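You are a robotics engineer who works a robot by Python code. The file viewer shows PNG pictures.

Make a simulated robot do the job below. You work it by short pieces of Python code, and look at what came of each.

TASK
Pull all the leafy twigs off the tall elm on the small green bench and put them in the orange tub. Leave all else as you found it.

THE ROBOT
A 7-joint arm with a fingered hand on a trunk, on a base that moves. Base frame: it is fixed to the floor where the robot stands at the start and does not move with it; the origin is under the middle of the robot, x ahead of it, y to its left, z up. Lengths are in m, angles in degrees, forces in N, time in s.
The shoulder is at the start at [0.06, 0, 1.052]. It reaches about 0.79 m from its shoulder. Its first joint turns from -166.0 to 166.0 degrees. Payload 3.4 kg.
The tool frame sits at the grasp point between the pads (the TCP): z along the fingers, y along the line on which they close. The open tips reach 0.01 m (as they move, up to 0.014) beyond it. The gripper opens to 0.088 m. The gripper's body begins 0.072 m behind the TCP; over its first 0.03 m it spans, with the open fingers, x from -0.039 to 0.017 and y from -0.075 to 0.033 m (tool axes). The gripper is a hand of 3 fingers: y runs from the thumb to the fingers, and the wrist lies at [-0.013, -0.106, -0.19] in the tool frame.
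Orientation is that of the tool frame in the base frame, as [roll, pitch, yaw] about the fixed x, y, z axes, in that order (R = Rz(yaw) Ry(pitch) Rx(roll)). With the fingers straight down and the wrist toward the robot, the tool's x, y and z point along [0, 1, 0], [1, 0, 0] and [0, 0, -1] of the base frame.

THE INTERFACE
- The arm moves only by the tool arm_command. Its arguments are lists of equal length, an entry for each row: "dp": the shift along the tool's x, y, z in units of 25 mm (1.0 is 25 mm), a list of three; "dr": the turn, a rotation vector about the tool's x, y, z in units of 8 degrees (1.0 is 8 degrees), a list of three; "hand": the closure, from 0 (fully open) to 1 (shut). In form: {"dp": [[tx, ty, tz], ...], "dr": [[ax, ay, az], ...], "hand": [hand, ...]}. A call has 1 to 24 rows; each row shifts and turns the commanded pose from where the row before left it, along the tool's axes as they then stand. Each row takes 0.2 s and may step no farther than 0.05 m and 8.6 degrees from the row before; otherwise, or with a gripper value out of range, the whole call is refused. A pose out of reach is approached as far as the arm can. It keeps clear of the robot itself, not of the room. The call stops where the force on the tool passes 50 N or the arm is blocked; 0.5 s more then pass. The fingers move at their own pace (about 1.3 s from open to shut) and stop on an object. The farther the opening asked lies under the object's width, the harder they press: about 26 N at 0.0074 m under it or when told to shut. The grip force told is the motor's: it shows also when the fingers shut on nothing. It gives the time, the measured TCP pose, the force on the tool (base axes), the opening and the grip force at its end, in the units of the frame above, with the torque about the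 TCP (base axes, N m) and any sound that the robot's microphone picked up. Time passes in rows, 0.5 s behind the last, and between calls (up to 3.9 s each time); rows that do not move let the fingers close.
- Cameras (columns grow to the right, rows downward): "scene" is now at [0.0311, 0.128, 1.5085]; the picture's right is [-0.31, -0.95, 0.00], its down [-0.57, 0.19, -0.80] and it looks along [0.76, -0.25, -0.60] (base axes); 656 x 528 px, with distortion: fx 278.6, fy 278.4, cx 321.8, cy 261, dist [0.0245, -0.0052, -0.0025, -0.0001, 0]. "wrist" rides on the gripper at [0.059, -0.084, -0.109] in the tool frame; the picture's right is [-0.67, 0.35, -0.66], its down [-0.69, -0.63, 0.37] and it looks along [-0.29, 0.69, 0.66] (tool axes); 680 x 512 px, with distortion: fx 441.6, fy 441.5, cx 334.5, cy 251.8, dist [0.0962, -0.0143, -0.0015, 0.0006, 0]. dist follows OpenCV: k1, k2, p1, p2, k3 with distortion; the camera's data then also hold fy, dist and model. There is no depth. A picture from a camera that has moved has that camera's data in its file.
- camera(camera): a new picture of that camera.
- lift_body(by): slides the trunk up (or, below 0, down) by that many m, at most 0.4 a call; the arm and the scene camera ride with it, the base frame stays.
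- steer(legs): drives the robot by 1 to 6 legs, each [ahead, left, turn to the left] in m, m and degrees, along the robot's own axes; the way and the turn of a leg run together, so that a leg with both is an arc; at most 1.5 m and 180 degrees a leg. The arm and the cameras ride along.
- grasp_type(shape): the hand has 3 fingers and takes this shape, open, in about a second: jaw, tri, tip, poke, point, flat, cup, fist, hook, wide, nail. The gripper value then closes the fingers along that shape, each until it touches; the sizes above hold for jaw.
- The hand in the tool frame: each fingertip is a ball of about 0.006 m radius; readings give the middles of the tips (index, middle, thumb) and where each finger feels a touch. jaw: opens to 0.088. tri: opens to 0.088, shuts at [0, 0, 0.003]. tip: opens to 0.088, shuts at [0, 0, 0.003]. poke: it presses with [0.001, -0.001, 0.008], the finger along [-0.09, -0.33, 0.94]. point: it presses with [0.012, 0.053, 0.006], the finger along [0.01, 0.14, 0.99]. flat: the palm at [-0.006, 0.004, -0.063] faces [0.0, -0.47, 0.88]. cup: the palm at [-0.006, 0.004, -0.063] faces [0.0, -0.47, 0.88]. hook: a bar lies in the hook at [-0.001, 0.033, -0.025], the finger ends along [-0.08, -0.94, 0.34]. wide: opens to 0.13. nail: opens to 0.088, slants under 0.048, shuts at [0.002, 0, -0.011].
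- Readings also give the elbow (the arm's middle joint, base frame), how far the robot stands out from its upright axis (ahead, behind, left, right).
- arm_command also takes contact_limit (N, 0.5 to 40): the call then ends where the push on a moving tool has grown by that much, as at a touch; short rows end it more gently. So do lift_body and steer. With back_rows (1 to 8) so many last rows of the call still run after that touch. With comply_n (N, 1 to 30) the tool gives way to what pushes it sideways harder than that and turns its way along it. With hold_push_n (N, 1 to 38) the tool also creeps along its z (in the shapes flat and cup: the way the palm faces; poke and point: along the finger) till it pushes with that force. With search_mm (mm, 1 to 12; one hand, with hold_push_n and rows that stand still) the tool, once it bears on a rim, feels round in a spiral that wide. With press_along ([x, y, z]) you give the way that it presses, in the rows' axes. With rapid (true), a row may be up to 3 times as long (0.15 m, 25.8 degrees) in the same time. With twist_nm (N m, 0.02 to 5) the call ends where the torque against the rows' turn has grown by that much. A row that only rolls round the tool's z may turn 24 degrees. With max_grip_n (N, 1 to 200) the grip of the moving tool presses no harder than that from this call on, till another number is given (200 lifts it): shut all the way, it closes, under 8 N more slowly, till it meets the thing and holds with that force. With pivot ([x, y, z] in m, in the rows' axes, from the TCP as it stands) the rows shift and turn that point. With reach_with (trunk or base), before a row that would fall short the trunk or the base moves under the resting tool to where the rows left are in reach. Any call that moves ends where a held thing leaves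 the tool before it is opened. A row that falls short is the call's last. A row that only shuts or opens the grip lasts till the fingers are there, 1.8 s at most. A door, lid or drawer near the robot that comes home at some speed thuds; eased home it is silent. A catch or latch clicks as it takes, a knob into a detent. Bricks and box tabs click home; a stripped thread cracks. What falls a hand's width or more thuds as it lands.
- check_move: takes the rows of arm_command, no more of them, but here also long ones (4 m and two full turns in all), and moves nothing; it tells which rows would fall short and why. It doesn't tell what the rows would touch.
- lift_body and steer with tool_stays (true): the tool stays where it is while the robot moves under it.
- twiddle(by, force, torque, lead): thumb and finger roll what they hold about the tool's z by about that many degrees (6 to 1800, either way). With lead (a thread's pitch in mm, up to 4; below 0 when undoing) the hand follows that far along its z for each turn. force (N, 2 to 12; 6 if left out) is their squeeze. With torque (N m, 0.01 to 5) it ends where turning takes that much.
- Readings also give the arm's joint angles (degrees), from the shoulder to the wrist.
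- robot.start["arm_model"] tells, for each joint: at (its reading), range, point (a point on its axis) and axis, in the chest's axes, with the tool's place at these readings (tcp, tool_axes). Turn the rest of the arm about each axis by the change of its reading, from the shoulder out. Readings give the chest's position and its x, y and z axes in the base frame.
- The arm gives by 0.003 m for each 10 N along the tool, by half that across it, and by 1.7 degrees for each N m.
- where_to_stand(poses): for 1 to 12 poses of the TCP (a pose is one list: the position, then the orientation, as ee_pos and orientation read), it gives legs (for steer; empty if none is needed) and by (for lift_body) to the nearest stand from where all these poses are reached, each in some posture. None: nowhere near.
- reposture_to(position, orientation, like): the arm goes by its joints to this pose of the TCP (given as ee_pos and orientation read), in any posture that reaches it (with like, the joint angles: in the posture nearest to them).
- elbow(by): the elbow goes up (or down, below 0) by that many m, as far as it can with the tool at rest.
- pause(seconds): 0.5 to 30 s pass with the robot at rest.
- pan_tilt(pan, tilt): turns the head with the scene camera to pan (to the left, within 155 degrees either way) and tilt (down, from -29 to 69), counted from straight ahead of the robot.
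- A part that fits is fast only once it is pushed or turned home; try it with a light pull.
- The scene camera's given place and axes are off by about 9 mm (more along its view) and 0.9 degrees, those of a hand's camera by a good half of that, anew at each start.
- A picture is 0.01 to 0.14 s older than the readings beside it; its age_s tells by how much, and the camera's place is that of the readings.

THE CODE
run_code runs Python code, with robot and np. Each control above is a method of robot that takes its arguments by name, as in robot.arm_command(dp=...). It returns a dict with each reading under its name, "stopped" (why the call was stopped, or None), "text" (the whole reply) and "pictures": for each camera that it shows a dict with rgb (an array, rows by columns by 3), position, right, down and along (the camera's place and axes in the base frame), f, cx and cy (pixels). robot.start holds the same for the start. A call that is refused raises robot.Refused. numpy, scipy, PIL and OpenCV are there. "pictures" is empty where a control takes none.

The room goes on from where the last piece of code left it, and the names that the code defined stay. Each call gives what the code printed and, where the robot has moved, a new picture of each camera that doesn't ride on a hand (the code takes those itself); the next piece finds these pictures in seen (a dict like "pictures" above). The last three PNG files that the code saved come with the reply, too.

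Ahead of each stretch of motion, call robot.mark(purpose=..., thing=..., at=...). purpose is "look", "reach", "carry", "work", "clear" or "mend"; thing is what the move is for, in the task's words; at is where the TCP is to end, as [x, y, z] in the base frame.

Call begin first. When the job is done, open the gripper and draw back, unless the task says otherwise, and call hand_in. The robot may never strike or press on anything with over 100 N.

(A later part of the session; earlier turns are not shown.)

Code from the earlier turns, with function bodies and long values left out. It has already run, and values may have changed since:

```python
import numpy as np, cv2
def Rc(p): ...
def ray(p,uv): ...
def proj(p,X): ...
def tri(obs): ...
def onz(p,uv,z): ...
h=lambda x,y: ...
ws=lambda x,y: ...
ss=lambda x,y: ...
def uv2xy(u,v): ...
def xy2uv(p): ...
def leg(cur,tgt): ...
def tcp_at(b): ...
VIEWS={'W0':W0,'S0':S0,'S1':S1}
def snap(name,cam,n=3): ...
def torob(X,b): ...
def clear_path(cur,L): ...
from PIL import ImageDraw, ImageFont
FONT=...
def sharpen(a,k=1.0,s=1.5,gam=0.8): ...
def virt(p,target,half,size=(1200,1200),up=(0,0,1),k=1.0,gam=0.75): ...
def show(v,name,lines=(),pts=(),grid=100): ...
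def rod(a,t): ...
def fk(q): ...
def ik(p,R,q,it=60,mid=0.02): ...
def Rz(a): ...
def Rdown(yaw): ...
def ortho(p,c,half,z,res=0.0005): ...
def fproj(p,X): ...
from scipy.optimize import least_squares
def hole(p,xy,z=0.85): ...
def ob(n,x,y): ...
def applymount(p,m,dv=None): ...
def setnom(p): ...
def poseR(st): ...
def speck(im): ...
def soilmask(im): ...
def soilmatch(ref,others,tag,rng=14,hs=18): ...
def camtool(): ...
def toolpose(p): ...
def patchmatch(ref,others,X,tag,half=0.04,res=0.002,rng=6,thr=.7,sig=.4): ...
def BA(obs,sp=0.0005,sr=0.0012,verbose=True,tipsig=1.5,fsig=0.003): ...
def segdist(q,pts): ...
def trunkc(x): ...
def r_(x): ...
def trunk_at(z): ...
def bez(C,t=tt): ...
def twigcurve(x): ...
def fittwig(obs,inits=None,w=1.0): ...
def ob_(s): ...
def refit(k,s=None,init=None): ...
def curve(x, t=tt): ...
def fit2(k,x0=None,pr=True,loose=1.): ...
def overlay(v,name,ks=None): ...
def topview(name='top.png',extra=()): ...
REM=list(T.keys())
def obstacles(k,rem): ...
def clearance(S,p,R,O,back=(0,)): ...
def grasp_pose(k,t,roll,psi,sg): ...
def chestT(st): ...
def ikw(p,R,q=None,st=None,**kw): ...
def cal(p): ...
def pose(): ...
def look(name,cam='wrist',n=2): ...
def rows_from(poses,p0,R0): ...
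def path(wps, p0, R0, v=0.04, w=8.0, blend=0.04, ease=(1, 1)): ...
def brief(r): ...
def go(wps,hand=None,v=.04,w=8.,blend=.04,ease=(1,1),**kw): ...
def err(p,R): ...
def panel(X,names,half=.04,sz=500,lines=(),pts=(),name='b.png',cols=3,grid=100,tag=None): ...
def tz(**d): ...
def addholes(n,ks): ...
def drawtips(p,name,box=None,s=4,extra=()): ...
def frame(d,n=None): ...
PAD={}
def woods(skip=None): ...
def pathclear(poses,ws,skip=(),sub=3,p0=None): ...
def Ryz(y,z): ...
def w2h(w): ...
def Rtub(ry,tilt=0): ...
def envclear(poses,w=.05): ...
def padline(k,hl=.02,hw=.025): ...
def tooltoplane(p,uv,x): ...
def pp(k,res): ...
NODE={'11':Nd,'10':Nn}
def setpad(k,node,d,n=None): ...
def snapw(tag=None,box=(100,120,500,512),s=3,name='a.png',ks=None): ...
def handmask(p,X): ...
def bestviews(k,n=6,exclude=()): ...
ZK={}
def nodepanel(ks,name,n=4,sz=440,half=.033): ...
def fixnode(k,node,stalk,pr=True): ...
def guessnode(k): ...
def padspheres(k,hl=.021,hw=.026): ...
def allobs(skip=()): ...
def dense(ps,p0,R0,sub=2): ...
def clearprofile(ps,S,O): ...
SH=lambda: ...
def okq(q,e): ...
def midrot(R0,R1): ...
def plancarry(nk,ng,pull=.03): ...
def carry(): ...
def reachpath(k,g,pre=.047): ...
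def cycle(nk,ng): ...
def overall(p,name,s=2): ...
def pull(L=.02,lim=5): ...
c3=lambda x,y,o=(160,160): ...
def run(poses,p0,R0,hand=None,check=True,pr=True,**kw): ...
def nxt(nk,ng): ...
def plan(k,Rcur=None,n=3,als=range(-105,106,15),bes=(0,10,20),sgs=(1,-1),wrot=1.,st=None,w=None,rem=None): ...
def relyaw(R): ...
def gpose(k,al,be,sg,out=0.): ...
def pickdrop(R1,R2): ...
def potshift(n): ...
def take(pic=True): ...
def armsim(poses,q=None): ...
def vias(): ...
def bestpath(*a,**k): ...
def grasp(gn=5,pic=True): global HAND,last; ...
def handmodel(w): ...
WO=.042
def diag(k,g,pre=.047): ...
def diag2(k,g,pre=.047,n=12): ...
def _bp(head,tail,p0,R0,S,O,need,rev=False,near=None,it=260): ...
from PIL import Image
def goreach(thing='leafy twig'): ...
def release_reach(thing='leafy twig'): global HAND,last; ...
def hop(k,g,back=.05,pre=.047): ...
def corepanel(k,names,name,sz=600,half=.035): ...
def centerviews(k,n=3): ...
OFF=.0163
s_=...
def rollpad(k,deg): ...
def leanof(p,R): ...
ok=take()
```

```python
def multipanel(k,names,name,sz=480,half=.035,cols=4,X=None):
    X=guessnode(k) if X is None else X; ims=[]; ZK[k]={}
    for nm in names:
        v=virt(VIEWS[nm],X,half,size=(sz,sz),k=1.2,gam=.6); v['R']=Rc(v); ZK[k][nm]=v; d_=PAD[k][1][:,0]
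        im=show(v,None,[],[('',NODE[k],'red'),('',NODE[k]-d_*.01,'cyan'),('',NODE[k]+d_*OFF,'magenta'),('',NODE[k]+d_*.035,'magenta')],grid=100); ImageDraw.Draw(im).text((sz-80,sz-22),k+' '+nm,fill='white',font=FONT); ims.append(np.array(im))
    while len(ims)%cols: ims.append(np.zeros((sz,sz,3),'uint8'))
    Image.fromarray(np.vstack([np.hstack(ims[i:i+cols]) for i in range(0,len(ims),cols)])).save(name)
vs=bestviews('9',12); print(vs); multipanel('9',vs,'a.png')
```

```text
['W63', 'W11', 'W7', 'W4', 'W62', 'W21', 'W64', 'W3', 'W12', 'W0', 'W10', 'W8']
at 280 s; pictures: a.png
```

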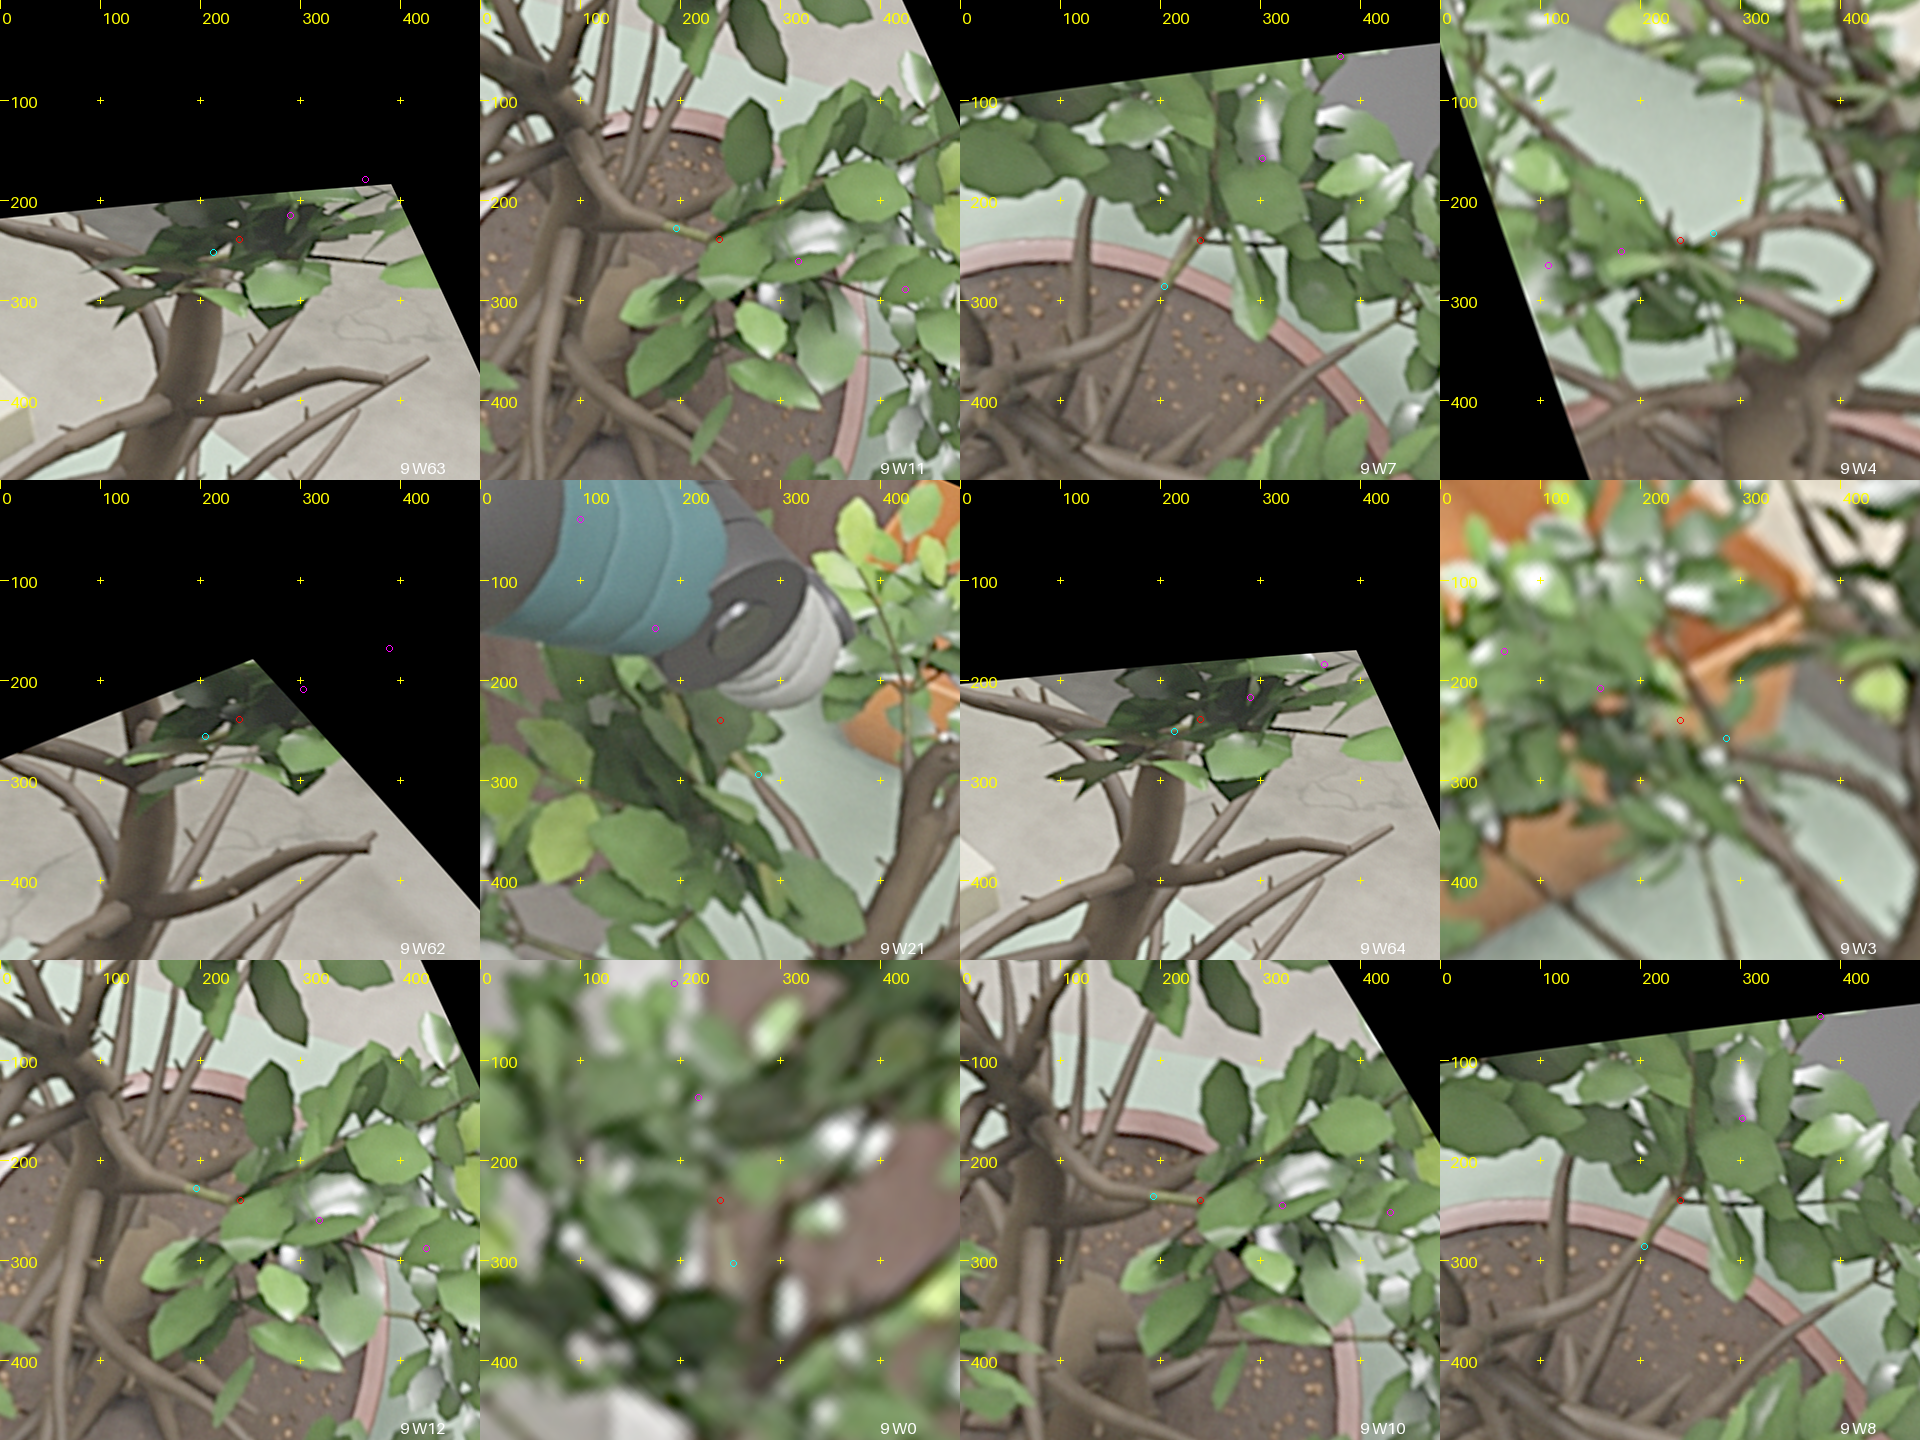

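```python
PAD['9'][0]=NODE['9']+PAD['9'][1][:,0]*.0158-PAD['9'][1][:,2]*.0015
nxt('9',(-35,8,1))
```

```text
drop (0.16, 0.515, 1, 15, 51, 42) yaw 124 cost 9.3
rows 13 L 0.47 via [] clear 15 {'wall': 46, 'rim': 50, 'floor': 37} {'arm_tree': 121, 'arm_wall': 15, 'ikerr': np.float64(0.0), 'j4': (74, 128), 'j6': (36, 57), 'j7': 90, 'lean': 20}
{'t': 283.2, 'stopped': None, 'grip_width': 0.0097, 'grasp_force': 6.4, 'touch': [[0.0062, 0.002, 0.003], [-0.0091, 0.0002, 0.0017], [0.0001, -0.0154, 0.0022]], 'heard': None, 'wrist_force': [0.1, 0.3, 0.1], 'joint angles': [-6.4, 64.8, 35.9, 73.5, -36.6, 36.7, -88.2]} (array([0.5, 2.6, 3.1]), array([-0.2,  0.5, -0.1]))
rows 14 L 0.48 via [] clear 26 {'wall': 40, 'rim': 50, 'floor': 47} {'arm_tree': 124, 'arm_wall': -6, 'ikerr': np.float64(0.0), 'j4': (69, 102), 'j6': (40, 87), 'j7': 114, 'lean': 16}
{'t': 284.6, 'grip_width': 0.0427, 'touch': None, 'heard': None, 'stopped': None}
{'t': 288.0, 'ee_pos': [0.8279, -0.1653, 1.084], 'orientation': [-132.3, -21.4, 76.5], 'wrist_force': [-0.4, 0.0, -1.1], 'torque': [0.01, 0.01, -0.01], 'grip_width': 0.0427, 'grasp_force': 0.0, 'fingertips': [[0.0056, 0.0276, 0.004], [-0.0102, 0.0283, 0.0029], [0.0007, -0.03, 0.0019]], 'joint angles': [22.7, 10.8, 39.0, 102.7, -26.5, 83.8, -114.6], 'elbow': [1.0738, -0.0413, 1.3496], "joints allow a turn about the tool's z of": [90.0, -90.0]}
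(array([ 3. , -0.5, -1.6]), array([ 0.3, -0.4,  0. ]))
view W68
[(array([ 0.1, -1.9, -0.4]), array([-0.17, -0.27,  0.01])), (array([0.1, 0.9, 1. ]), array([-0.36, -0.03,  0.36]))]
at 288 s; pictures: scene, a.png
```

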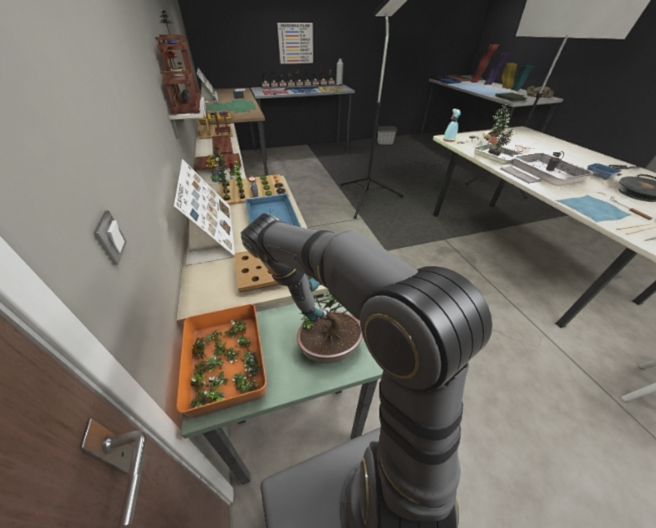

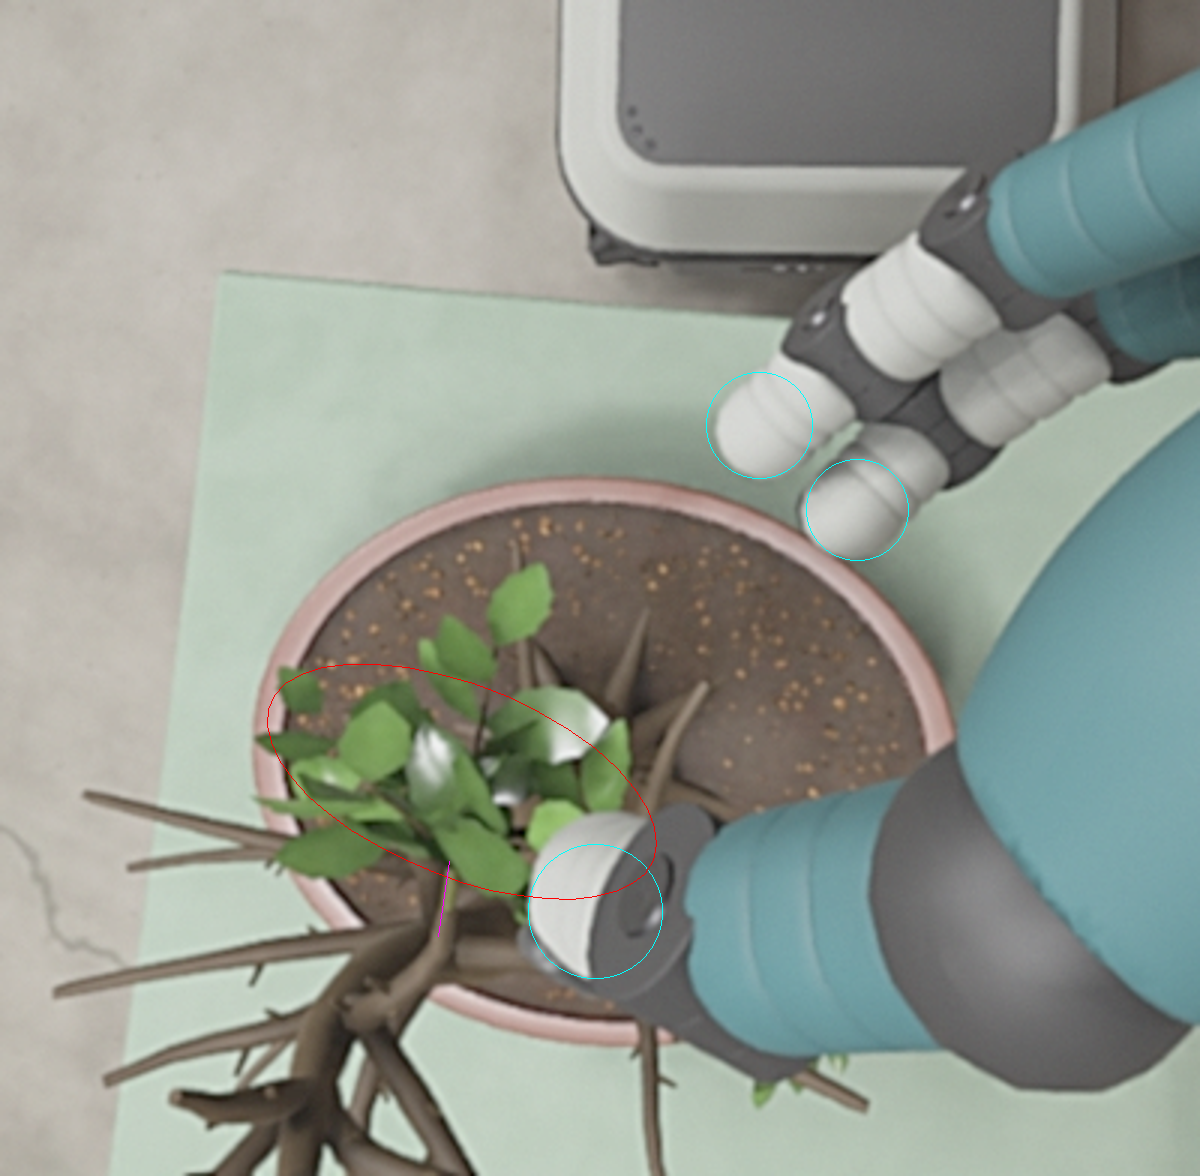

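```python
ok=take(); print(ok,REM)
```

```text
(array([-1.7, -1.9,  0.3]), array([-0.2, -0. ,  0.1])) {'t': 290.4, 'stopped': None, 'touch': None, 'heard': None, 'wrist_force': [0.3, 0.8, 0.0]}
view W69
{'t': 292.2, 'stopped': None, 'grip_width': 0.0144, 'grasp_force': 3.2, 'fingertips': [[0.0049, 0.0158, 0.0022], [-0.0103, 0.0042, 0.0039], [0.001, -0.0177, 0.0029]], 'touch': [None, [-0.0074, 0.0015, 0.0027], [-0.0015, -0.0117, 0.0018]], 'heard': 'pop', 'mean force': [0.26, 0.08, -0.08], 'torque': [0.01, 0.03, -0.01]}
view W70
True []
at 292 s; pictures: scene, a.png, b.png
```

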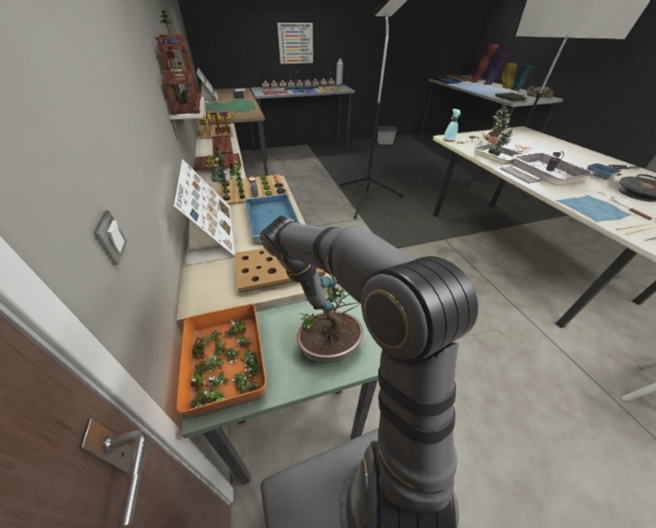

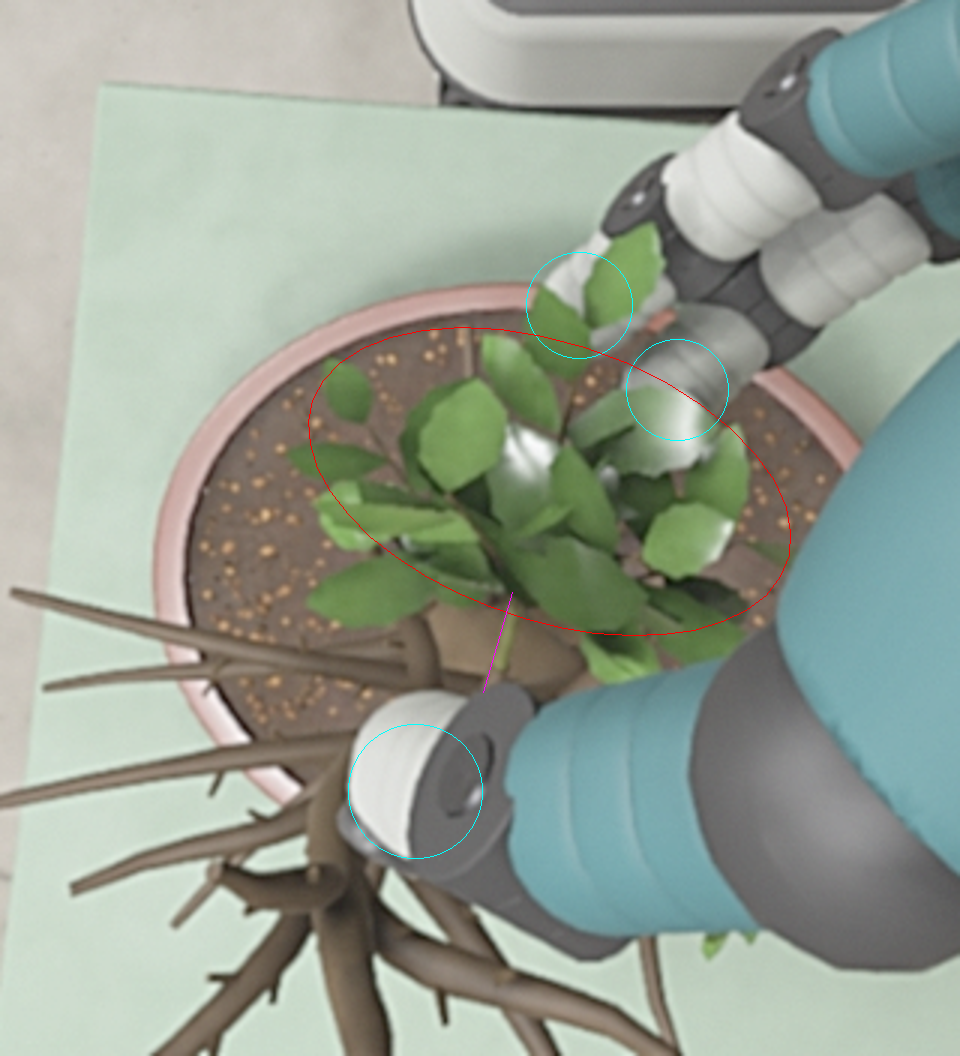

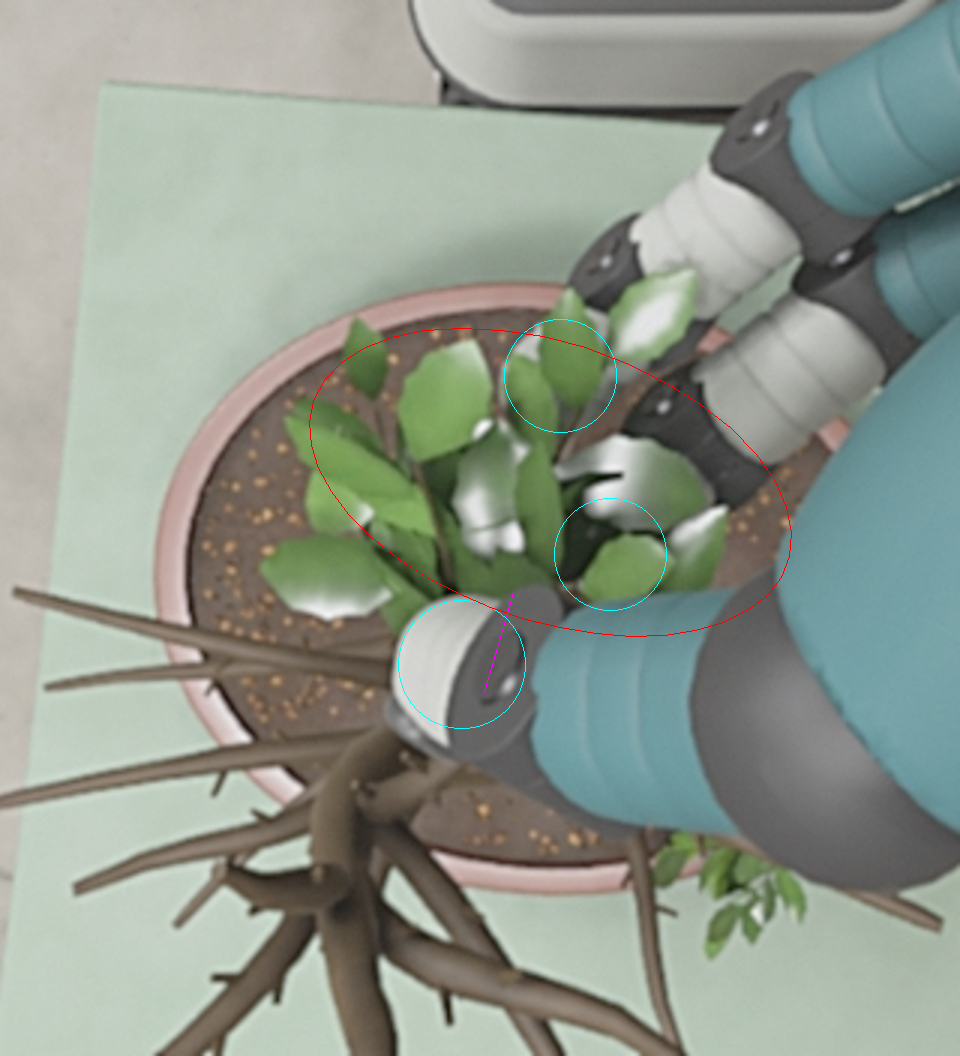

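```python
robot.mark(purpose='work',thing='settle the grip on the leafy twig',at=pose()[0].tolist())
last=robot.arm_command(dp=[[0,0,0]],dr=[[0,0,0]],hand=[1.0],max_grip_n=6)
print({k:last.get(k) for k in('t','stopped','grip_width','grasp_force','fingertips','touch','heard')}); snapw(box=(160,160,480,512),name='b.png');
```

```text
{'t': 292.9, 'stopped': None, 'grip_width': 0.0123, 'grasp_force': 4.2, 'fingertips': [[0.0049, 0.0126, 0.0026], [-0.0085, 0.0062, 0.0026], [0.0006, -0.016, 0.0025]], 'touch': [[0.0061, 0.0094, 0.0016], [-0.007, 0.0018, 0.0024], [-0.0007, -0.0105, 0.0024]], 'heard': None}
view W71
at 293 s; pictures: scene, b.png
```

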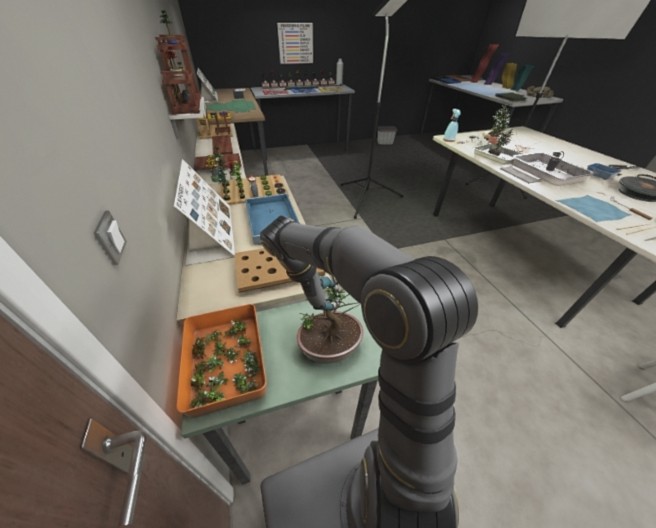

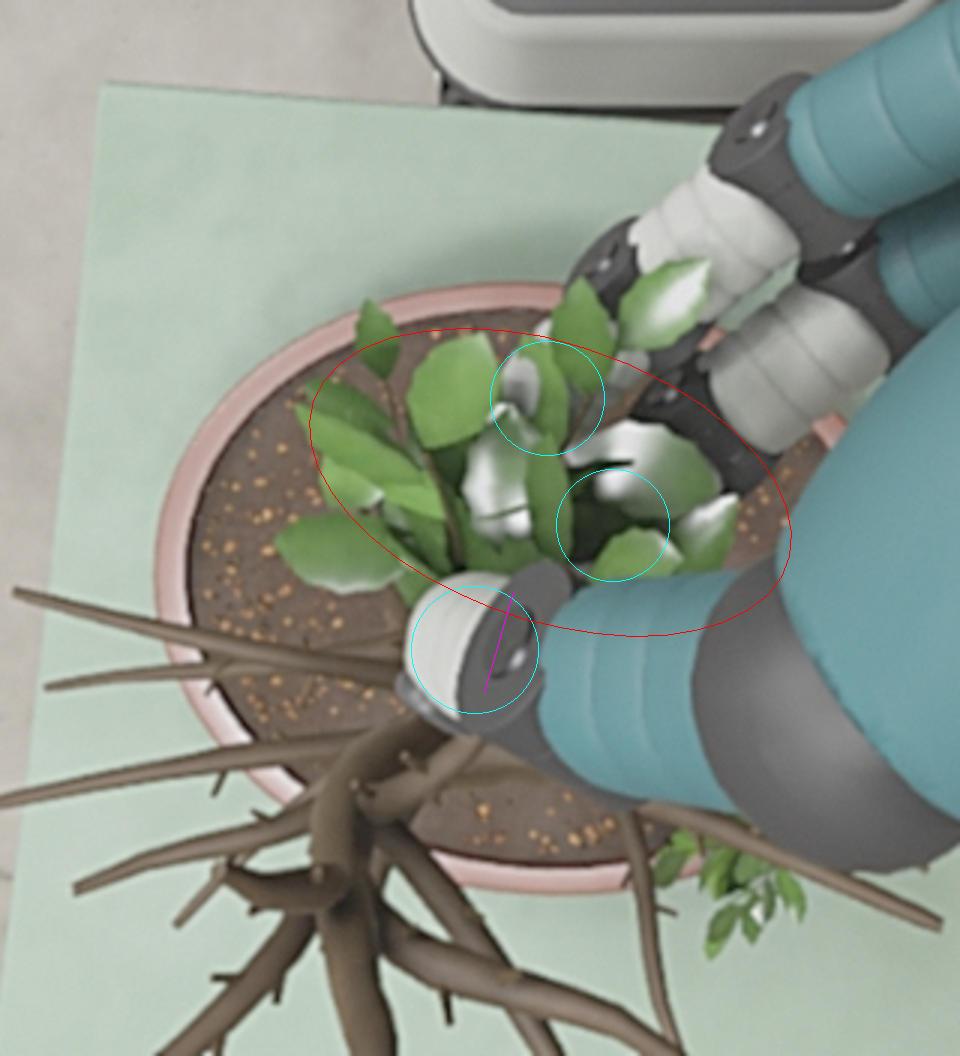

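```python
ZF={}
def freepanel(X,names,name,sz=600,half=.04,cols=3,pts=(),lines=()):
    ims=[]
    for nm in names:
        v=virt(VIEWS[nm],np.array(X),half,size=(sz,sz),k=1.2,gam=.7); v['R']=Rc(v); ZF[nm]=v
        im=show(v,None,[],list(pts),grid=100); dr_=ImageDraw.Draw(im); dr_.text((sz-80,sz-22),nm,fill='white',font=FONT)
        for L_,col in lines: dr_.line([tuple(q) for q in fproj(v,L_)],fill=col)
        ims.append(np.array(im))
    while len(ims)%cols: ims.append(np.zeros((sz,sz,3),'uint8'))
    Image.fromarray(np.vstack([np.hstack(ims[i:i+cols]) for i in range(0,len(ims),cols)])).save(name)
freepanel([.705,-.24,.83],['W53','W56','W59','W62','W65','W61'],'a.png')
```

```text
at 293 s; pictures: a.png
```

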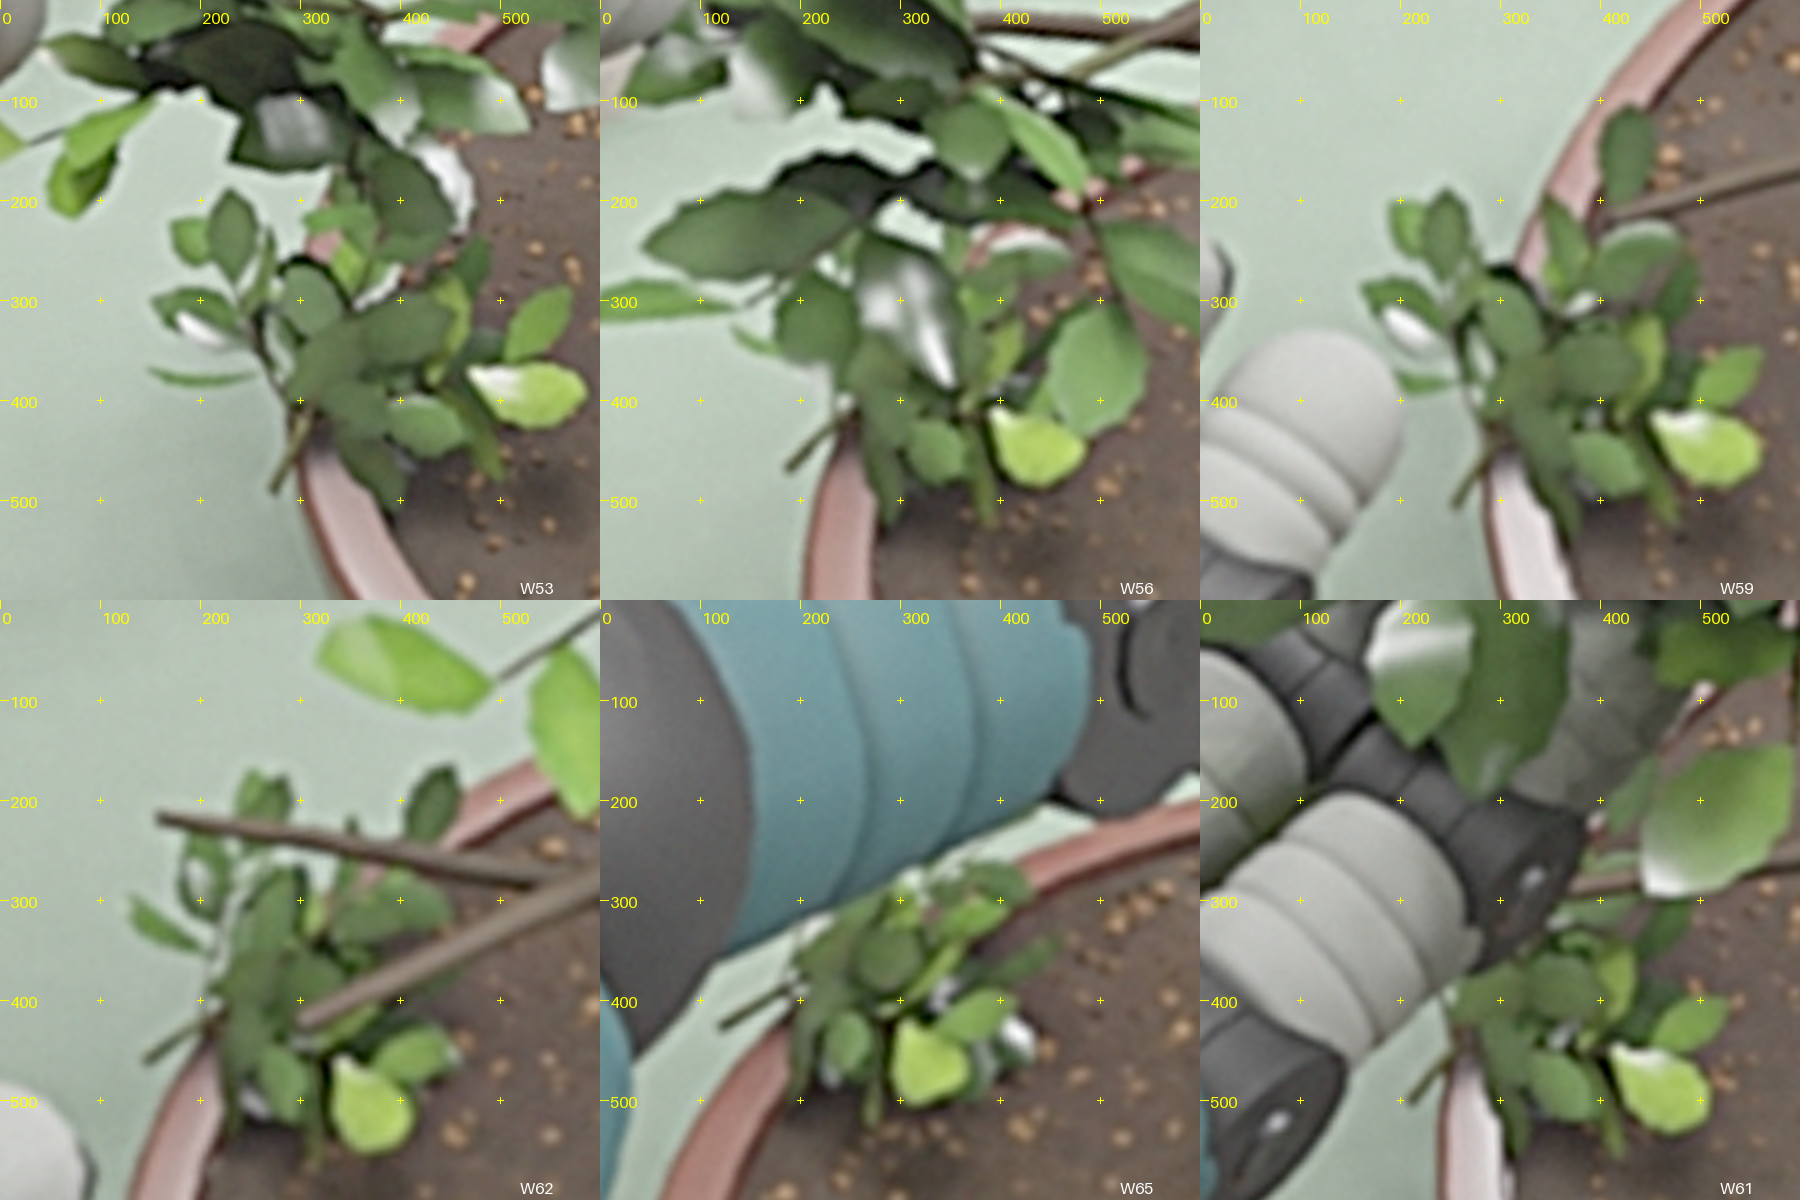

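```python
def tri2(obs,X0=(.705,-.24,.83)):
    s_=least_squares(lambda X:np.concatenate([fproj(ZF[n],X)[0]-q for n,q in obs.items()]),np.array(X0),x_scale=.001); return s_.x,np.abs(s_.fun).max()
FE={'stalk':{'W53':(272,492),'W56':(187,472),'W59':(253,508),'W62':(146,462),'W65':(120,428),'W61':(210,505)},
    'node':{'W53':(303,420),'W56':(245,415),'W59':(288,448),'W62':(218,415),'W65':(195,385)},
    'yellow':{'W53':(530,395),'W56':(440,450),'W59':(510,450),'W62':(372,510),'W65':(328,468),'W61':(465,492)},
    'green2':{'W53':(540,322),'W59':(528,377),'W62':(408,457),'W65':(378,412),'W61':(490,420)},
    'lefttip':{'W53':(230,230),'W59':(245,228),'W62':(270,200)},
    'mid':{'W53':(425,425),'W56':(333,450),'W59':(405,462),'W62':(282,480),'W65':(248,445),'W61':(362,490)},
    'fartip':{'W59':(425,150),'W62':(432,203)},
    'round':{'W53':(405,335),'W59':(395,362),'W65':(285,360),'W61':(362,388)}}
F3={}
for n_,o_ in FE.items(): F3[n_],e_=tri2(o_); print(n_,F3[n_].round(4),xy2uv(F3[n_]).round(3),round(e_,1))
print(xy2uv([0.7345,-0.156]))
```

```text
stalk [ 0.7287 -0.2587  0.8258] [0.138 0.251] 5.3
node [ 0.7227 -0.2503  0.8284] [0.137 0.241] 9.7
yellow [ 0.7411 -0.229   0.8379] [0.163 0.23 ] 5.4
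green2 [ 0.7358 -0.2243  0.8438] [0.161 0.224] 6.5
lefttip [ 0.6955 -0.2444  0.838 ] [0.116 0.223] 6.4
mid [ 0.7351 -0.2405  0.8335] [0.153 0.238] 5.0
fartip [ 0.7067 -0.2234  0.8558] [0.135 0.209] 0.8
round [ 0.7252 -0.2373  0.8401] [0.145 0.23 ] 6.6
[0.191  0.1626]
at 293 s; pictures: none, as the robot has not moved
```

```python
pc_=xy2uv([0.7345,-0.156]); tt=np.linspace(0,2*np.pi,200)
def ell(a,b,z,c=pc_): return np.array([[*uv2xy(c[0]+a*np.cos(t),c[1]+b*np.sin(t)),z] for t in tt])
cen,e_=tri2({'W53':(370,350),'W59':(372,355),'W62':(300,365),'W65':(295,380),'W61':(350,385)}); print(cen,e_)
freepanel([.72,-.235,.825],['W53','W59','W62','W65','W43','W49'],'a.png',half=.06,pts=[('',cen,'red')],lines=[(ell(.083,.101,.822),'cyan')])
```

```text
[ 0.7188 -0.2377  0.8318] 16.58660789005785
at 293 s; pictures: a.png
```

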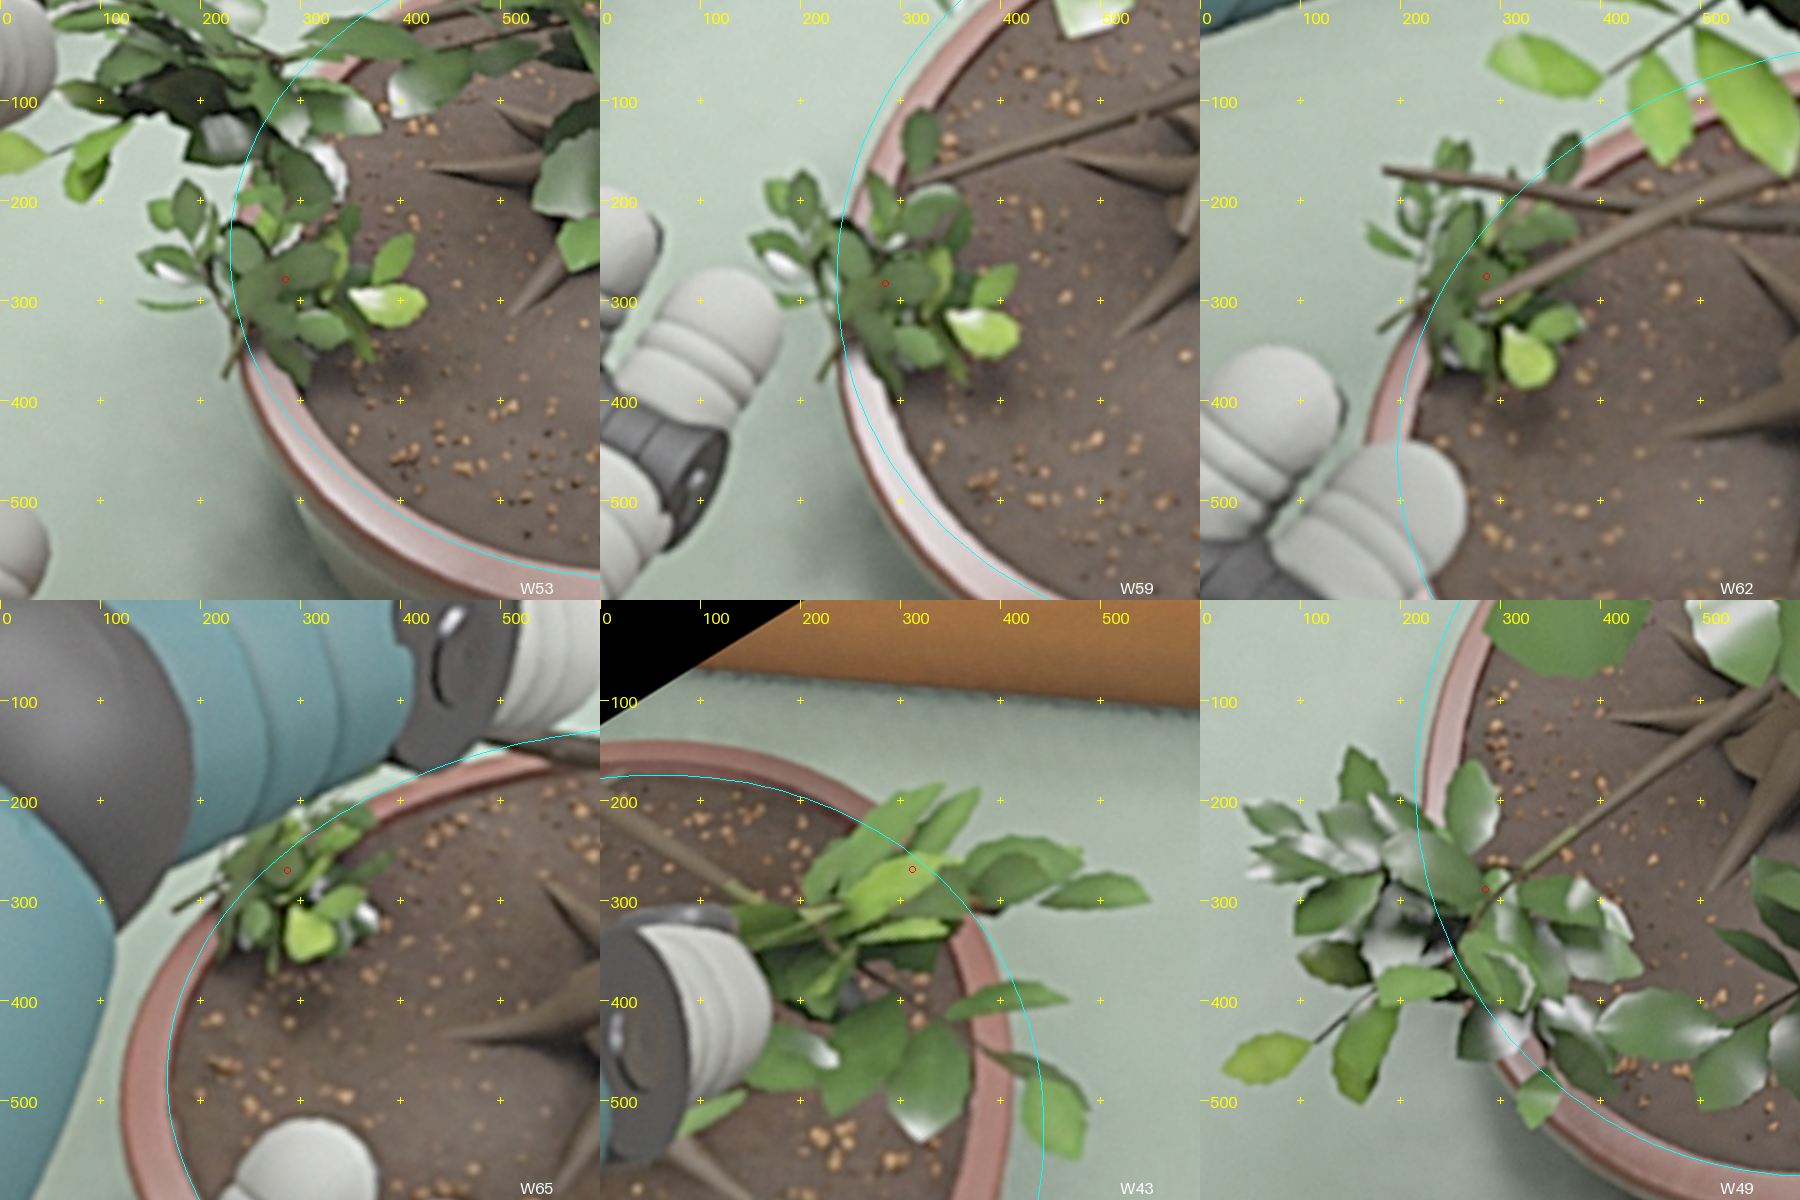

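```python
OUT_={'W53':[(243,370),(275,450),(330,520),(420,580)],'W59':[(240,380),(265,470),(330,570),(300,100),(390,5)],'W62':[(168,420),(195,340),(400,145),(500,100),(590,70)],'W65':[(122,480),(135,410),(170,350),(400,185),(500,150)],'W43':[(60,140),(160,152),(260,195),(400,390),(412,480)],'W49':[(228,170),(240,90),(262,20),(290,455),(400,555)]}
IN_={'W53':[(292,385),(340,470),(420,535),(560,575)],'W59':[(285,390),(320,480),(400,570),(335,110),(420,20)],'W62':[(215,400),(235,340),(420,165),(500,128)],'W65':[(172,480),(190,400),(420,205),(540,168)],'W43':[(60,172),(160,188),(240,225),(370,420),(368,500)],'W49':[(268,150),(290,50),(400,510),(560,575)]}
def ell2(x,w_,z):
    c_,s_=np.cos(x[4]),np.sin(x[4]); e=np.c_[(x[2]-w_)*np.cos(tt),(x[3]-w_)*np.sin(tt)]; return np.c_[x[0]+e[:,0]*c_-e[:,1]*s_,x[1]+e[:,0]*s_+e[:,1]*c_,np.full(len(tt),z)]
def rr_(x):
    o=[segdist(fproj(ZF[n],ell2(x,0,x[5])),np.array(q,float)).ravel() for n,q in OUT_.items()]+[segdist(fproj(ZF[n],ell2(x,x[6],x[7])),np.array(q,float)).ravel() for n,q in IN_.items()]
    return np.concatenate(o+[(x[:2]-[.7345,-.156])/.0005])
s_=least_squares(rr_,[.7345,-.156,.08,.105,.7,.822,.008,.82],x_scale=[.001]*4+[.02]+[.001]*3,loss='soft_l1',f_scale=3); PX=s_.x; print(PX.round(4),np.degrees(PX[4]),np.abs(s_.fun).mean())
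freepanel([.72,-.235,.825],['W53','W59','W62','W65','W43','W49'],'a.png',half=.06,pts=[('',cen,'red')],lines=[(ell2(PX,0,PX[5]),'cyan'),(ell2(PX,PX[6],PX[7]),'yellow')])
```

```text
Traceback (most recent call last):
  File "code126", line 8, in <module>
    s_=least_squares(rr_,[.7345,-.156,.08,.105,.7,.822,.008,.82],x_scale=[.001]*4+[.02]+[.001]*3,loss='soft_l1',f_scale=3); PX=s_.x; print(PX.round(4),np.degrees(PX[4]),np.abs(s_.fun).mean())
  File "code126", line 6, in rr_
    o=[segdist(fproj(ZF[n],ell2(x,0,x[5])),np.array(q,float)).ravel() for n,q in OUT_.items()]+[segdist(fproj(ZF[n],ell2(x,x[6],x[7])),np.array(q,float)).ravel() for n,q in IN_.items()]
       ^^^^^^^^^^^^^^^^^^^^^^^^^^^^^^^^^^^^^^^^^^^^^^^^^^^^^^^^^^^^
AttributeError: 'tuple' object has no attribute 'ravel'
at 293 s; pictures: none, as the robot has not moved
```

```python
def rr_(x):
    o=[segdist(fproj(ZF[n],ell2(x,0,x[5])),np.array(q,float))[0].ravel() for n,q in OUT_.items()]+[segdist(fproj(ZF[n],ell2(x,x[6],x[7])),np.array(q,float))[0].ravel() for n,q in IN_.items()]
    return np.concatenate(o+[(x[:2]-[.7345,-.156])/.0005])
s_=least_squares(rr_,[.7345,-.156,.08,.105,.7,.822,.008,.82],x_scale=[.001]*4+[.02]+[.001]*3,loss='soft_l1',f_scale=3); PX=s_.x; print(PX.round(4),np.degrees(PX[4]),np.abs(s_.fun).mean())
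freepanel([.72,-.235,.825],['W53','W59','W62','W65','W43','W49'],'a.png',half=.06,pts=[('',cen,'red')],lines=[(ell2(PX,0,PX[5]),'cyan'),(ell2(PX,PX[6],PX[7]),'yellow')])
```

```text
[ 0.7381 -0.1562  0.0816  0.1083  0.4442  0.8237  0.0083  0.8229] 25.451788395622604 4.217798942442699
at 293 s; pictures: a.png
```

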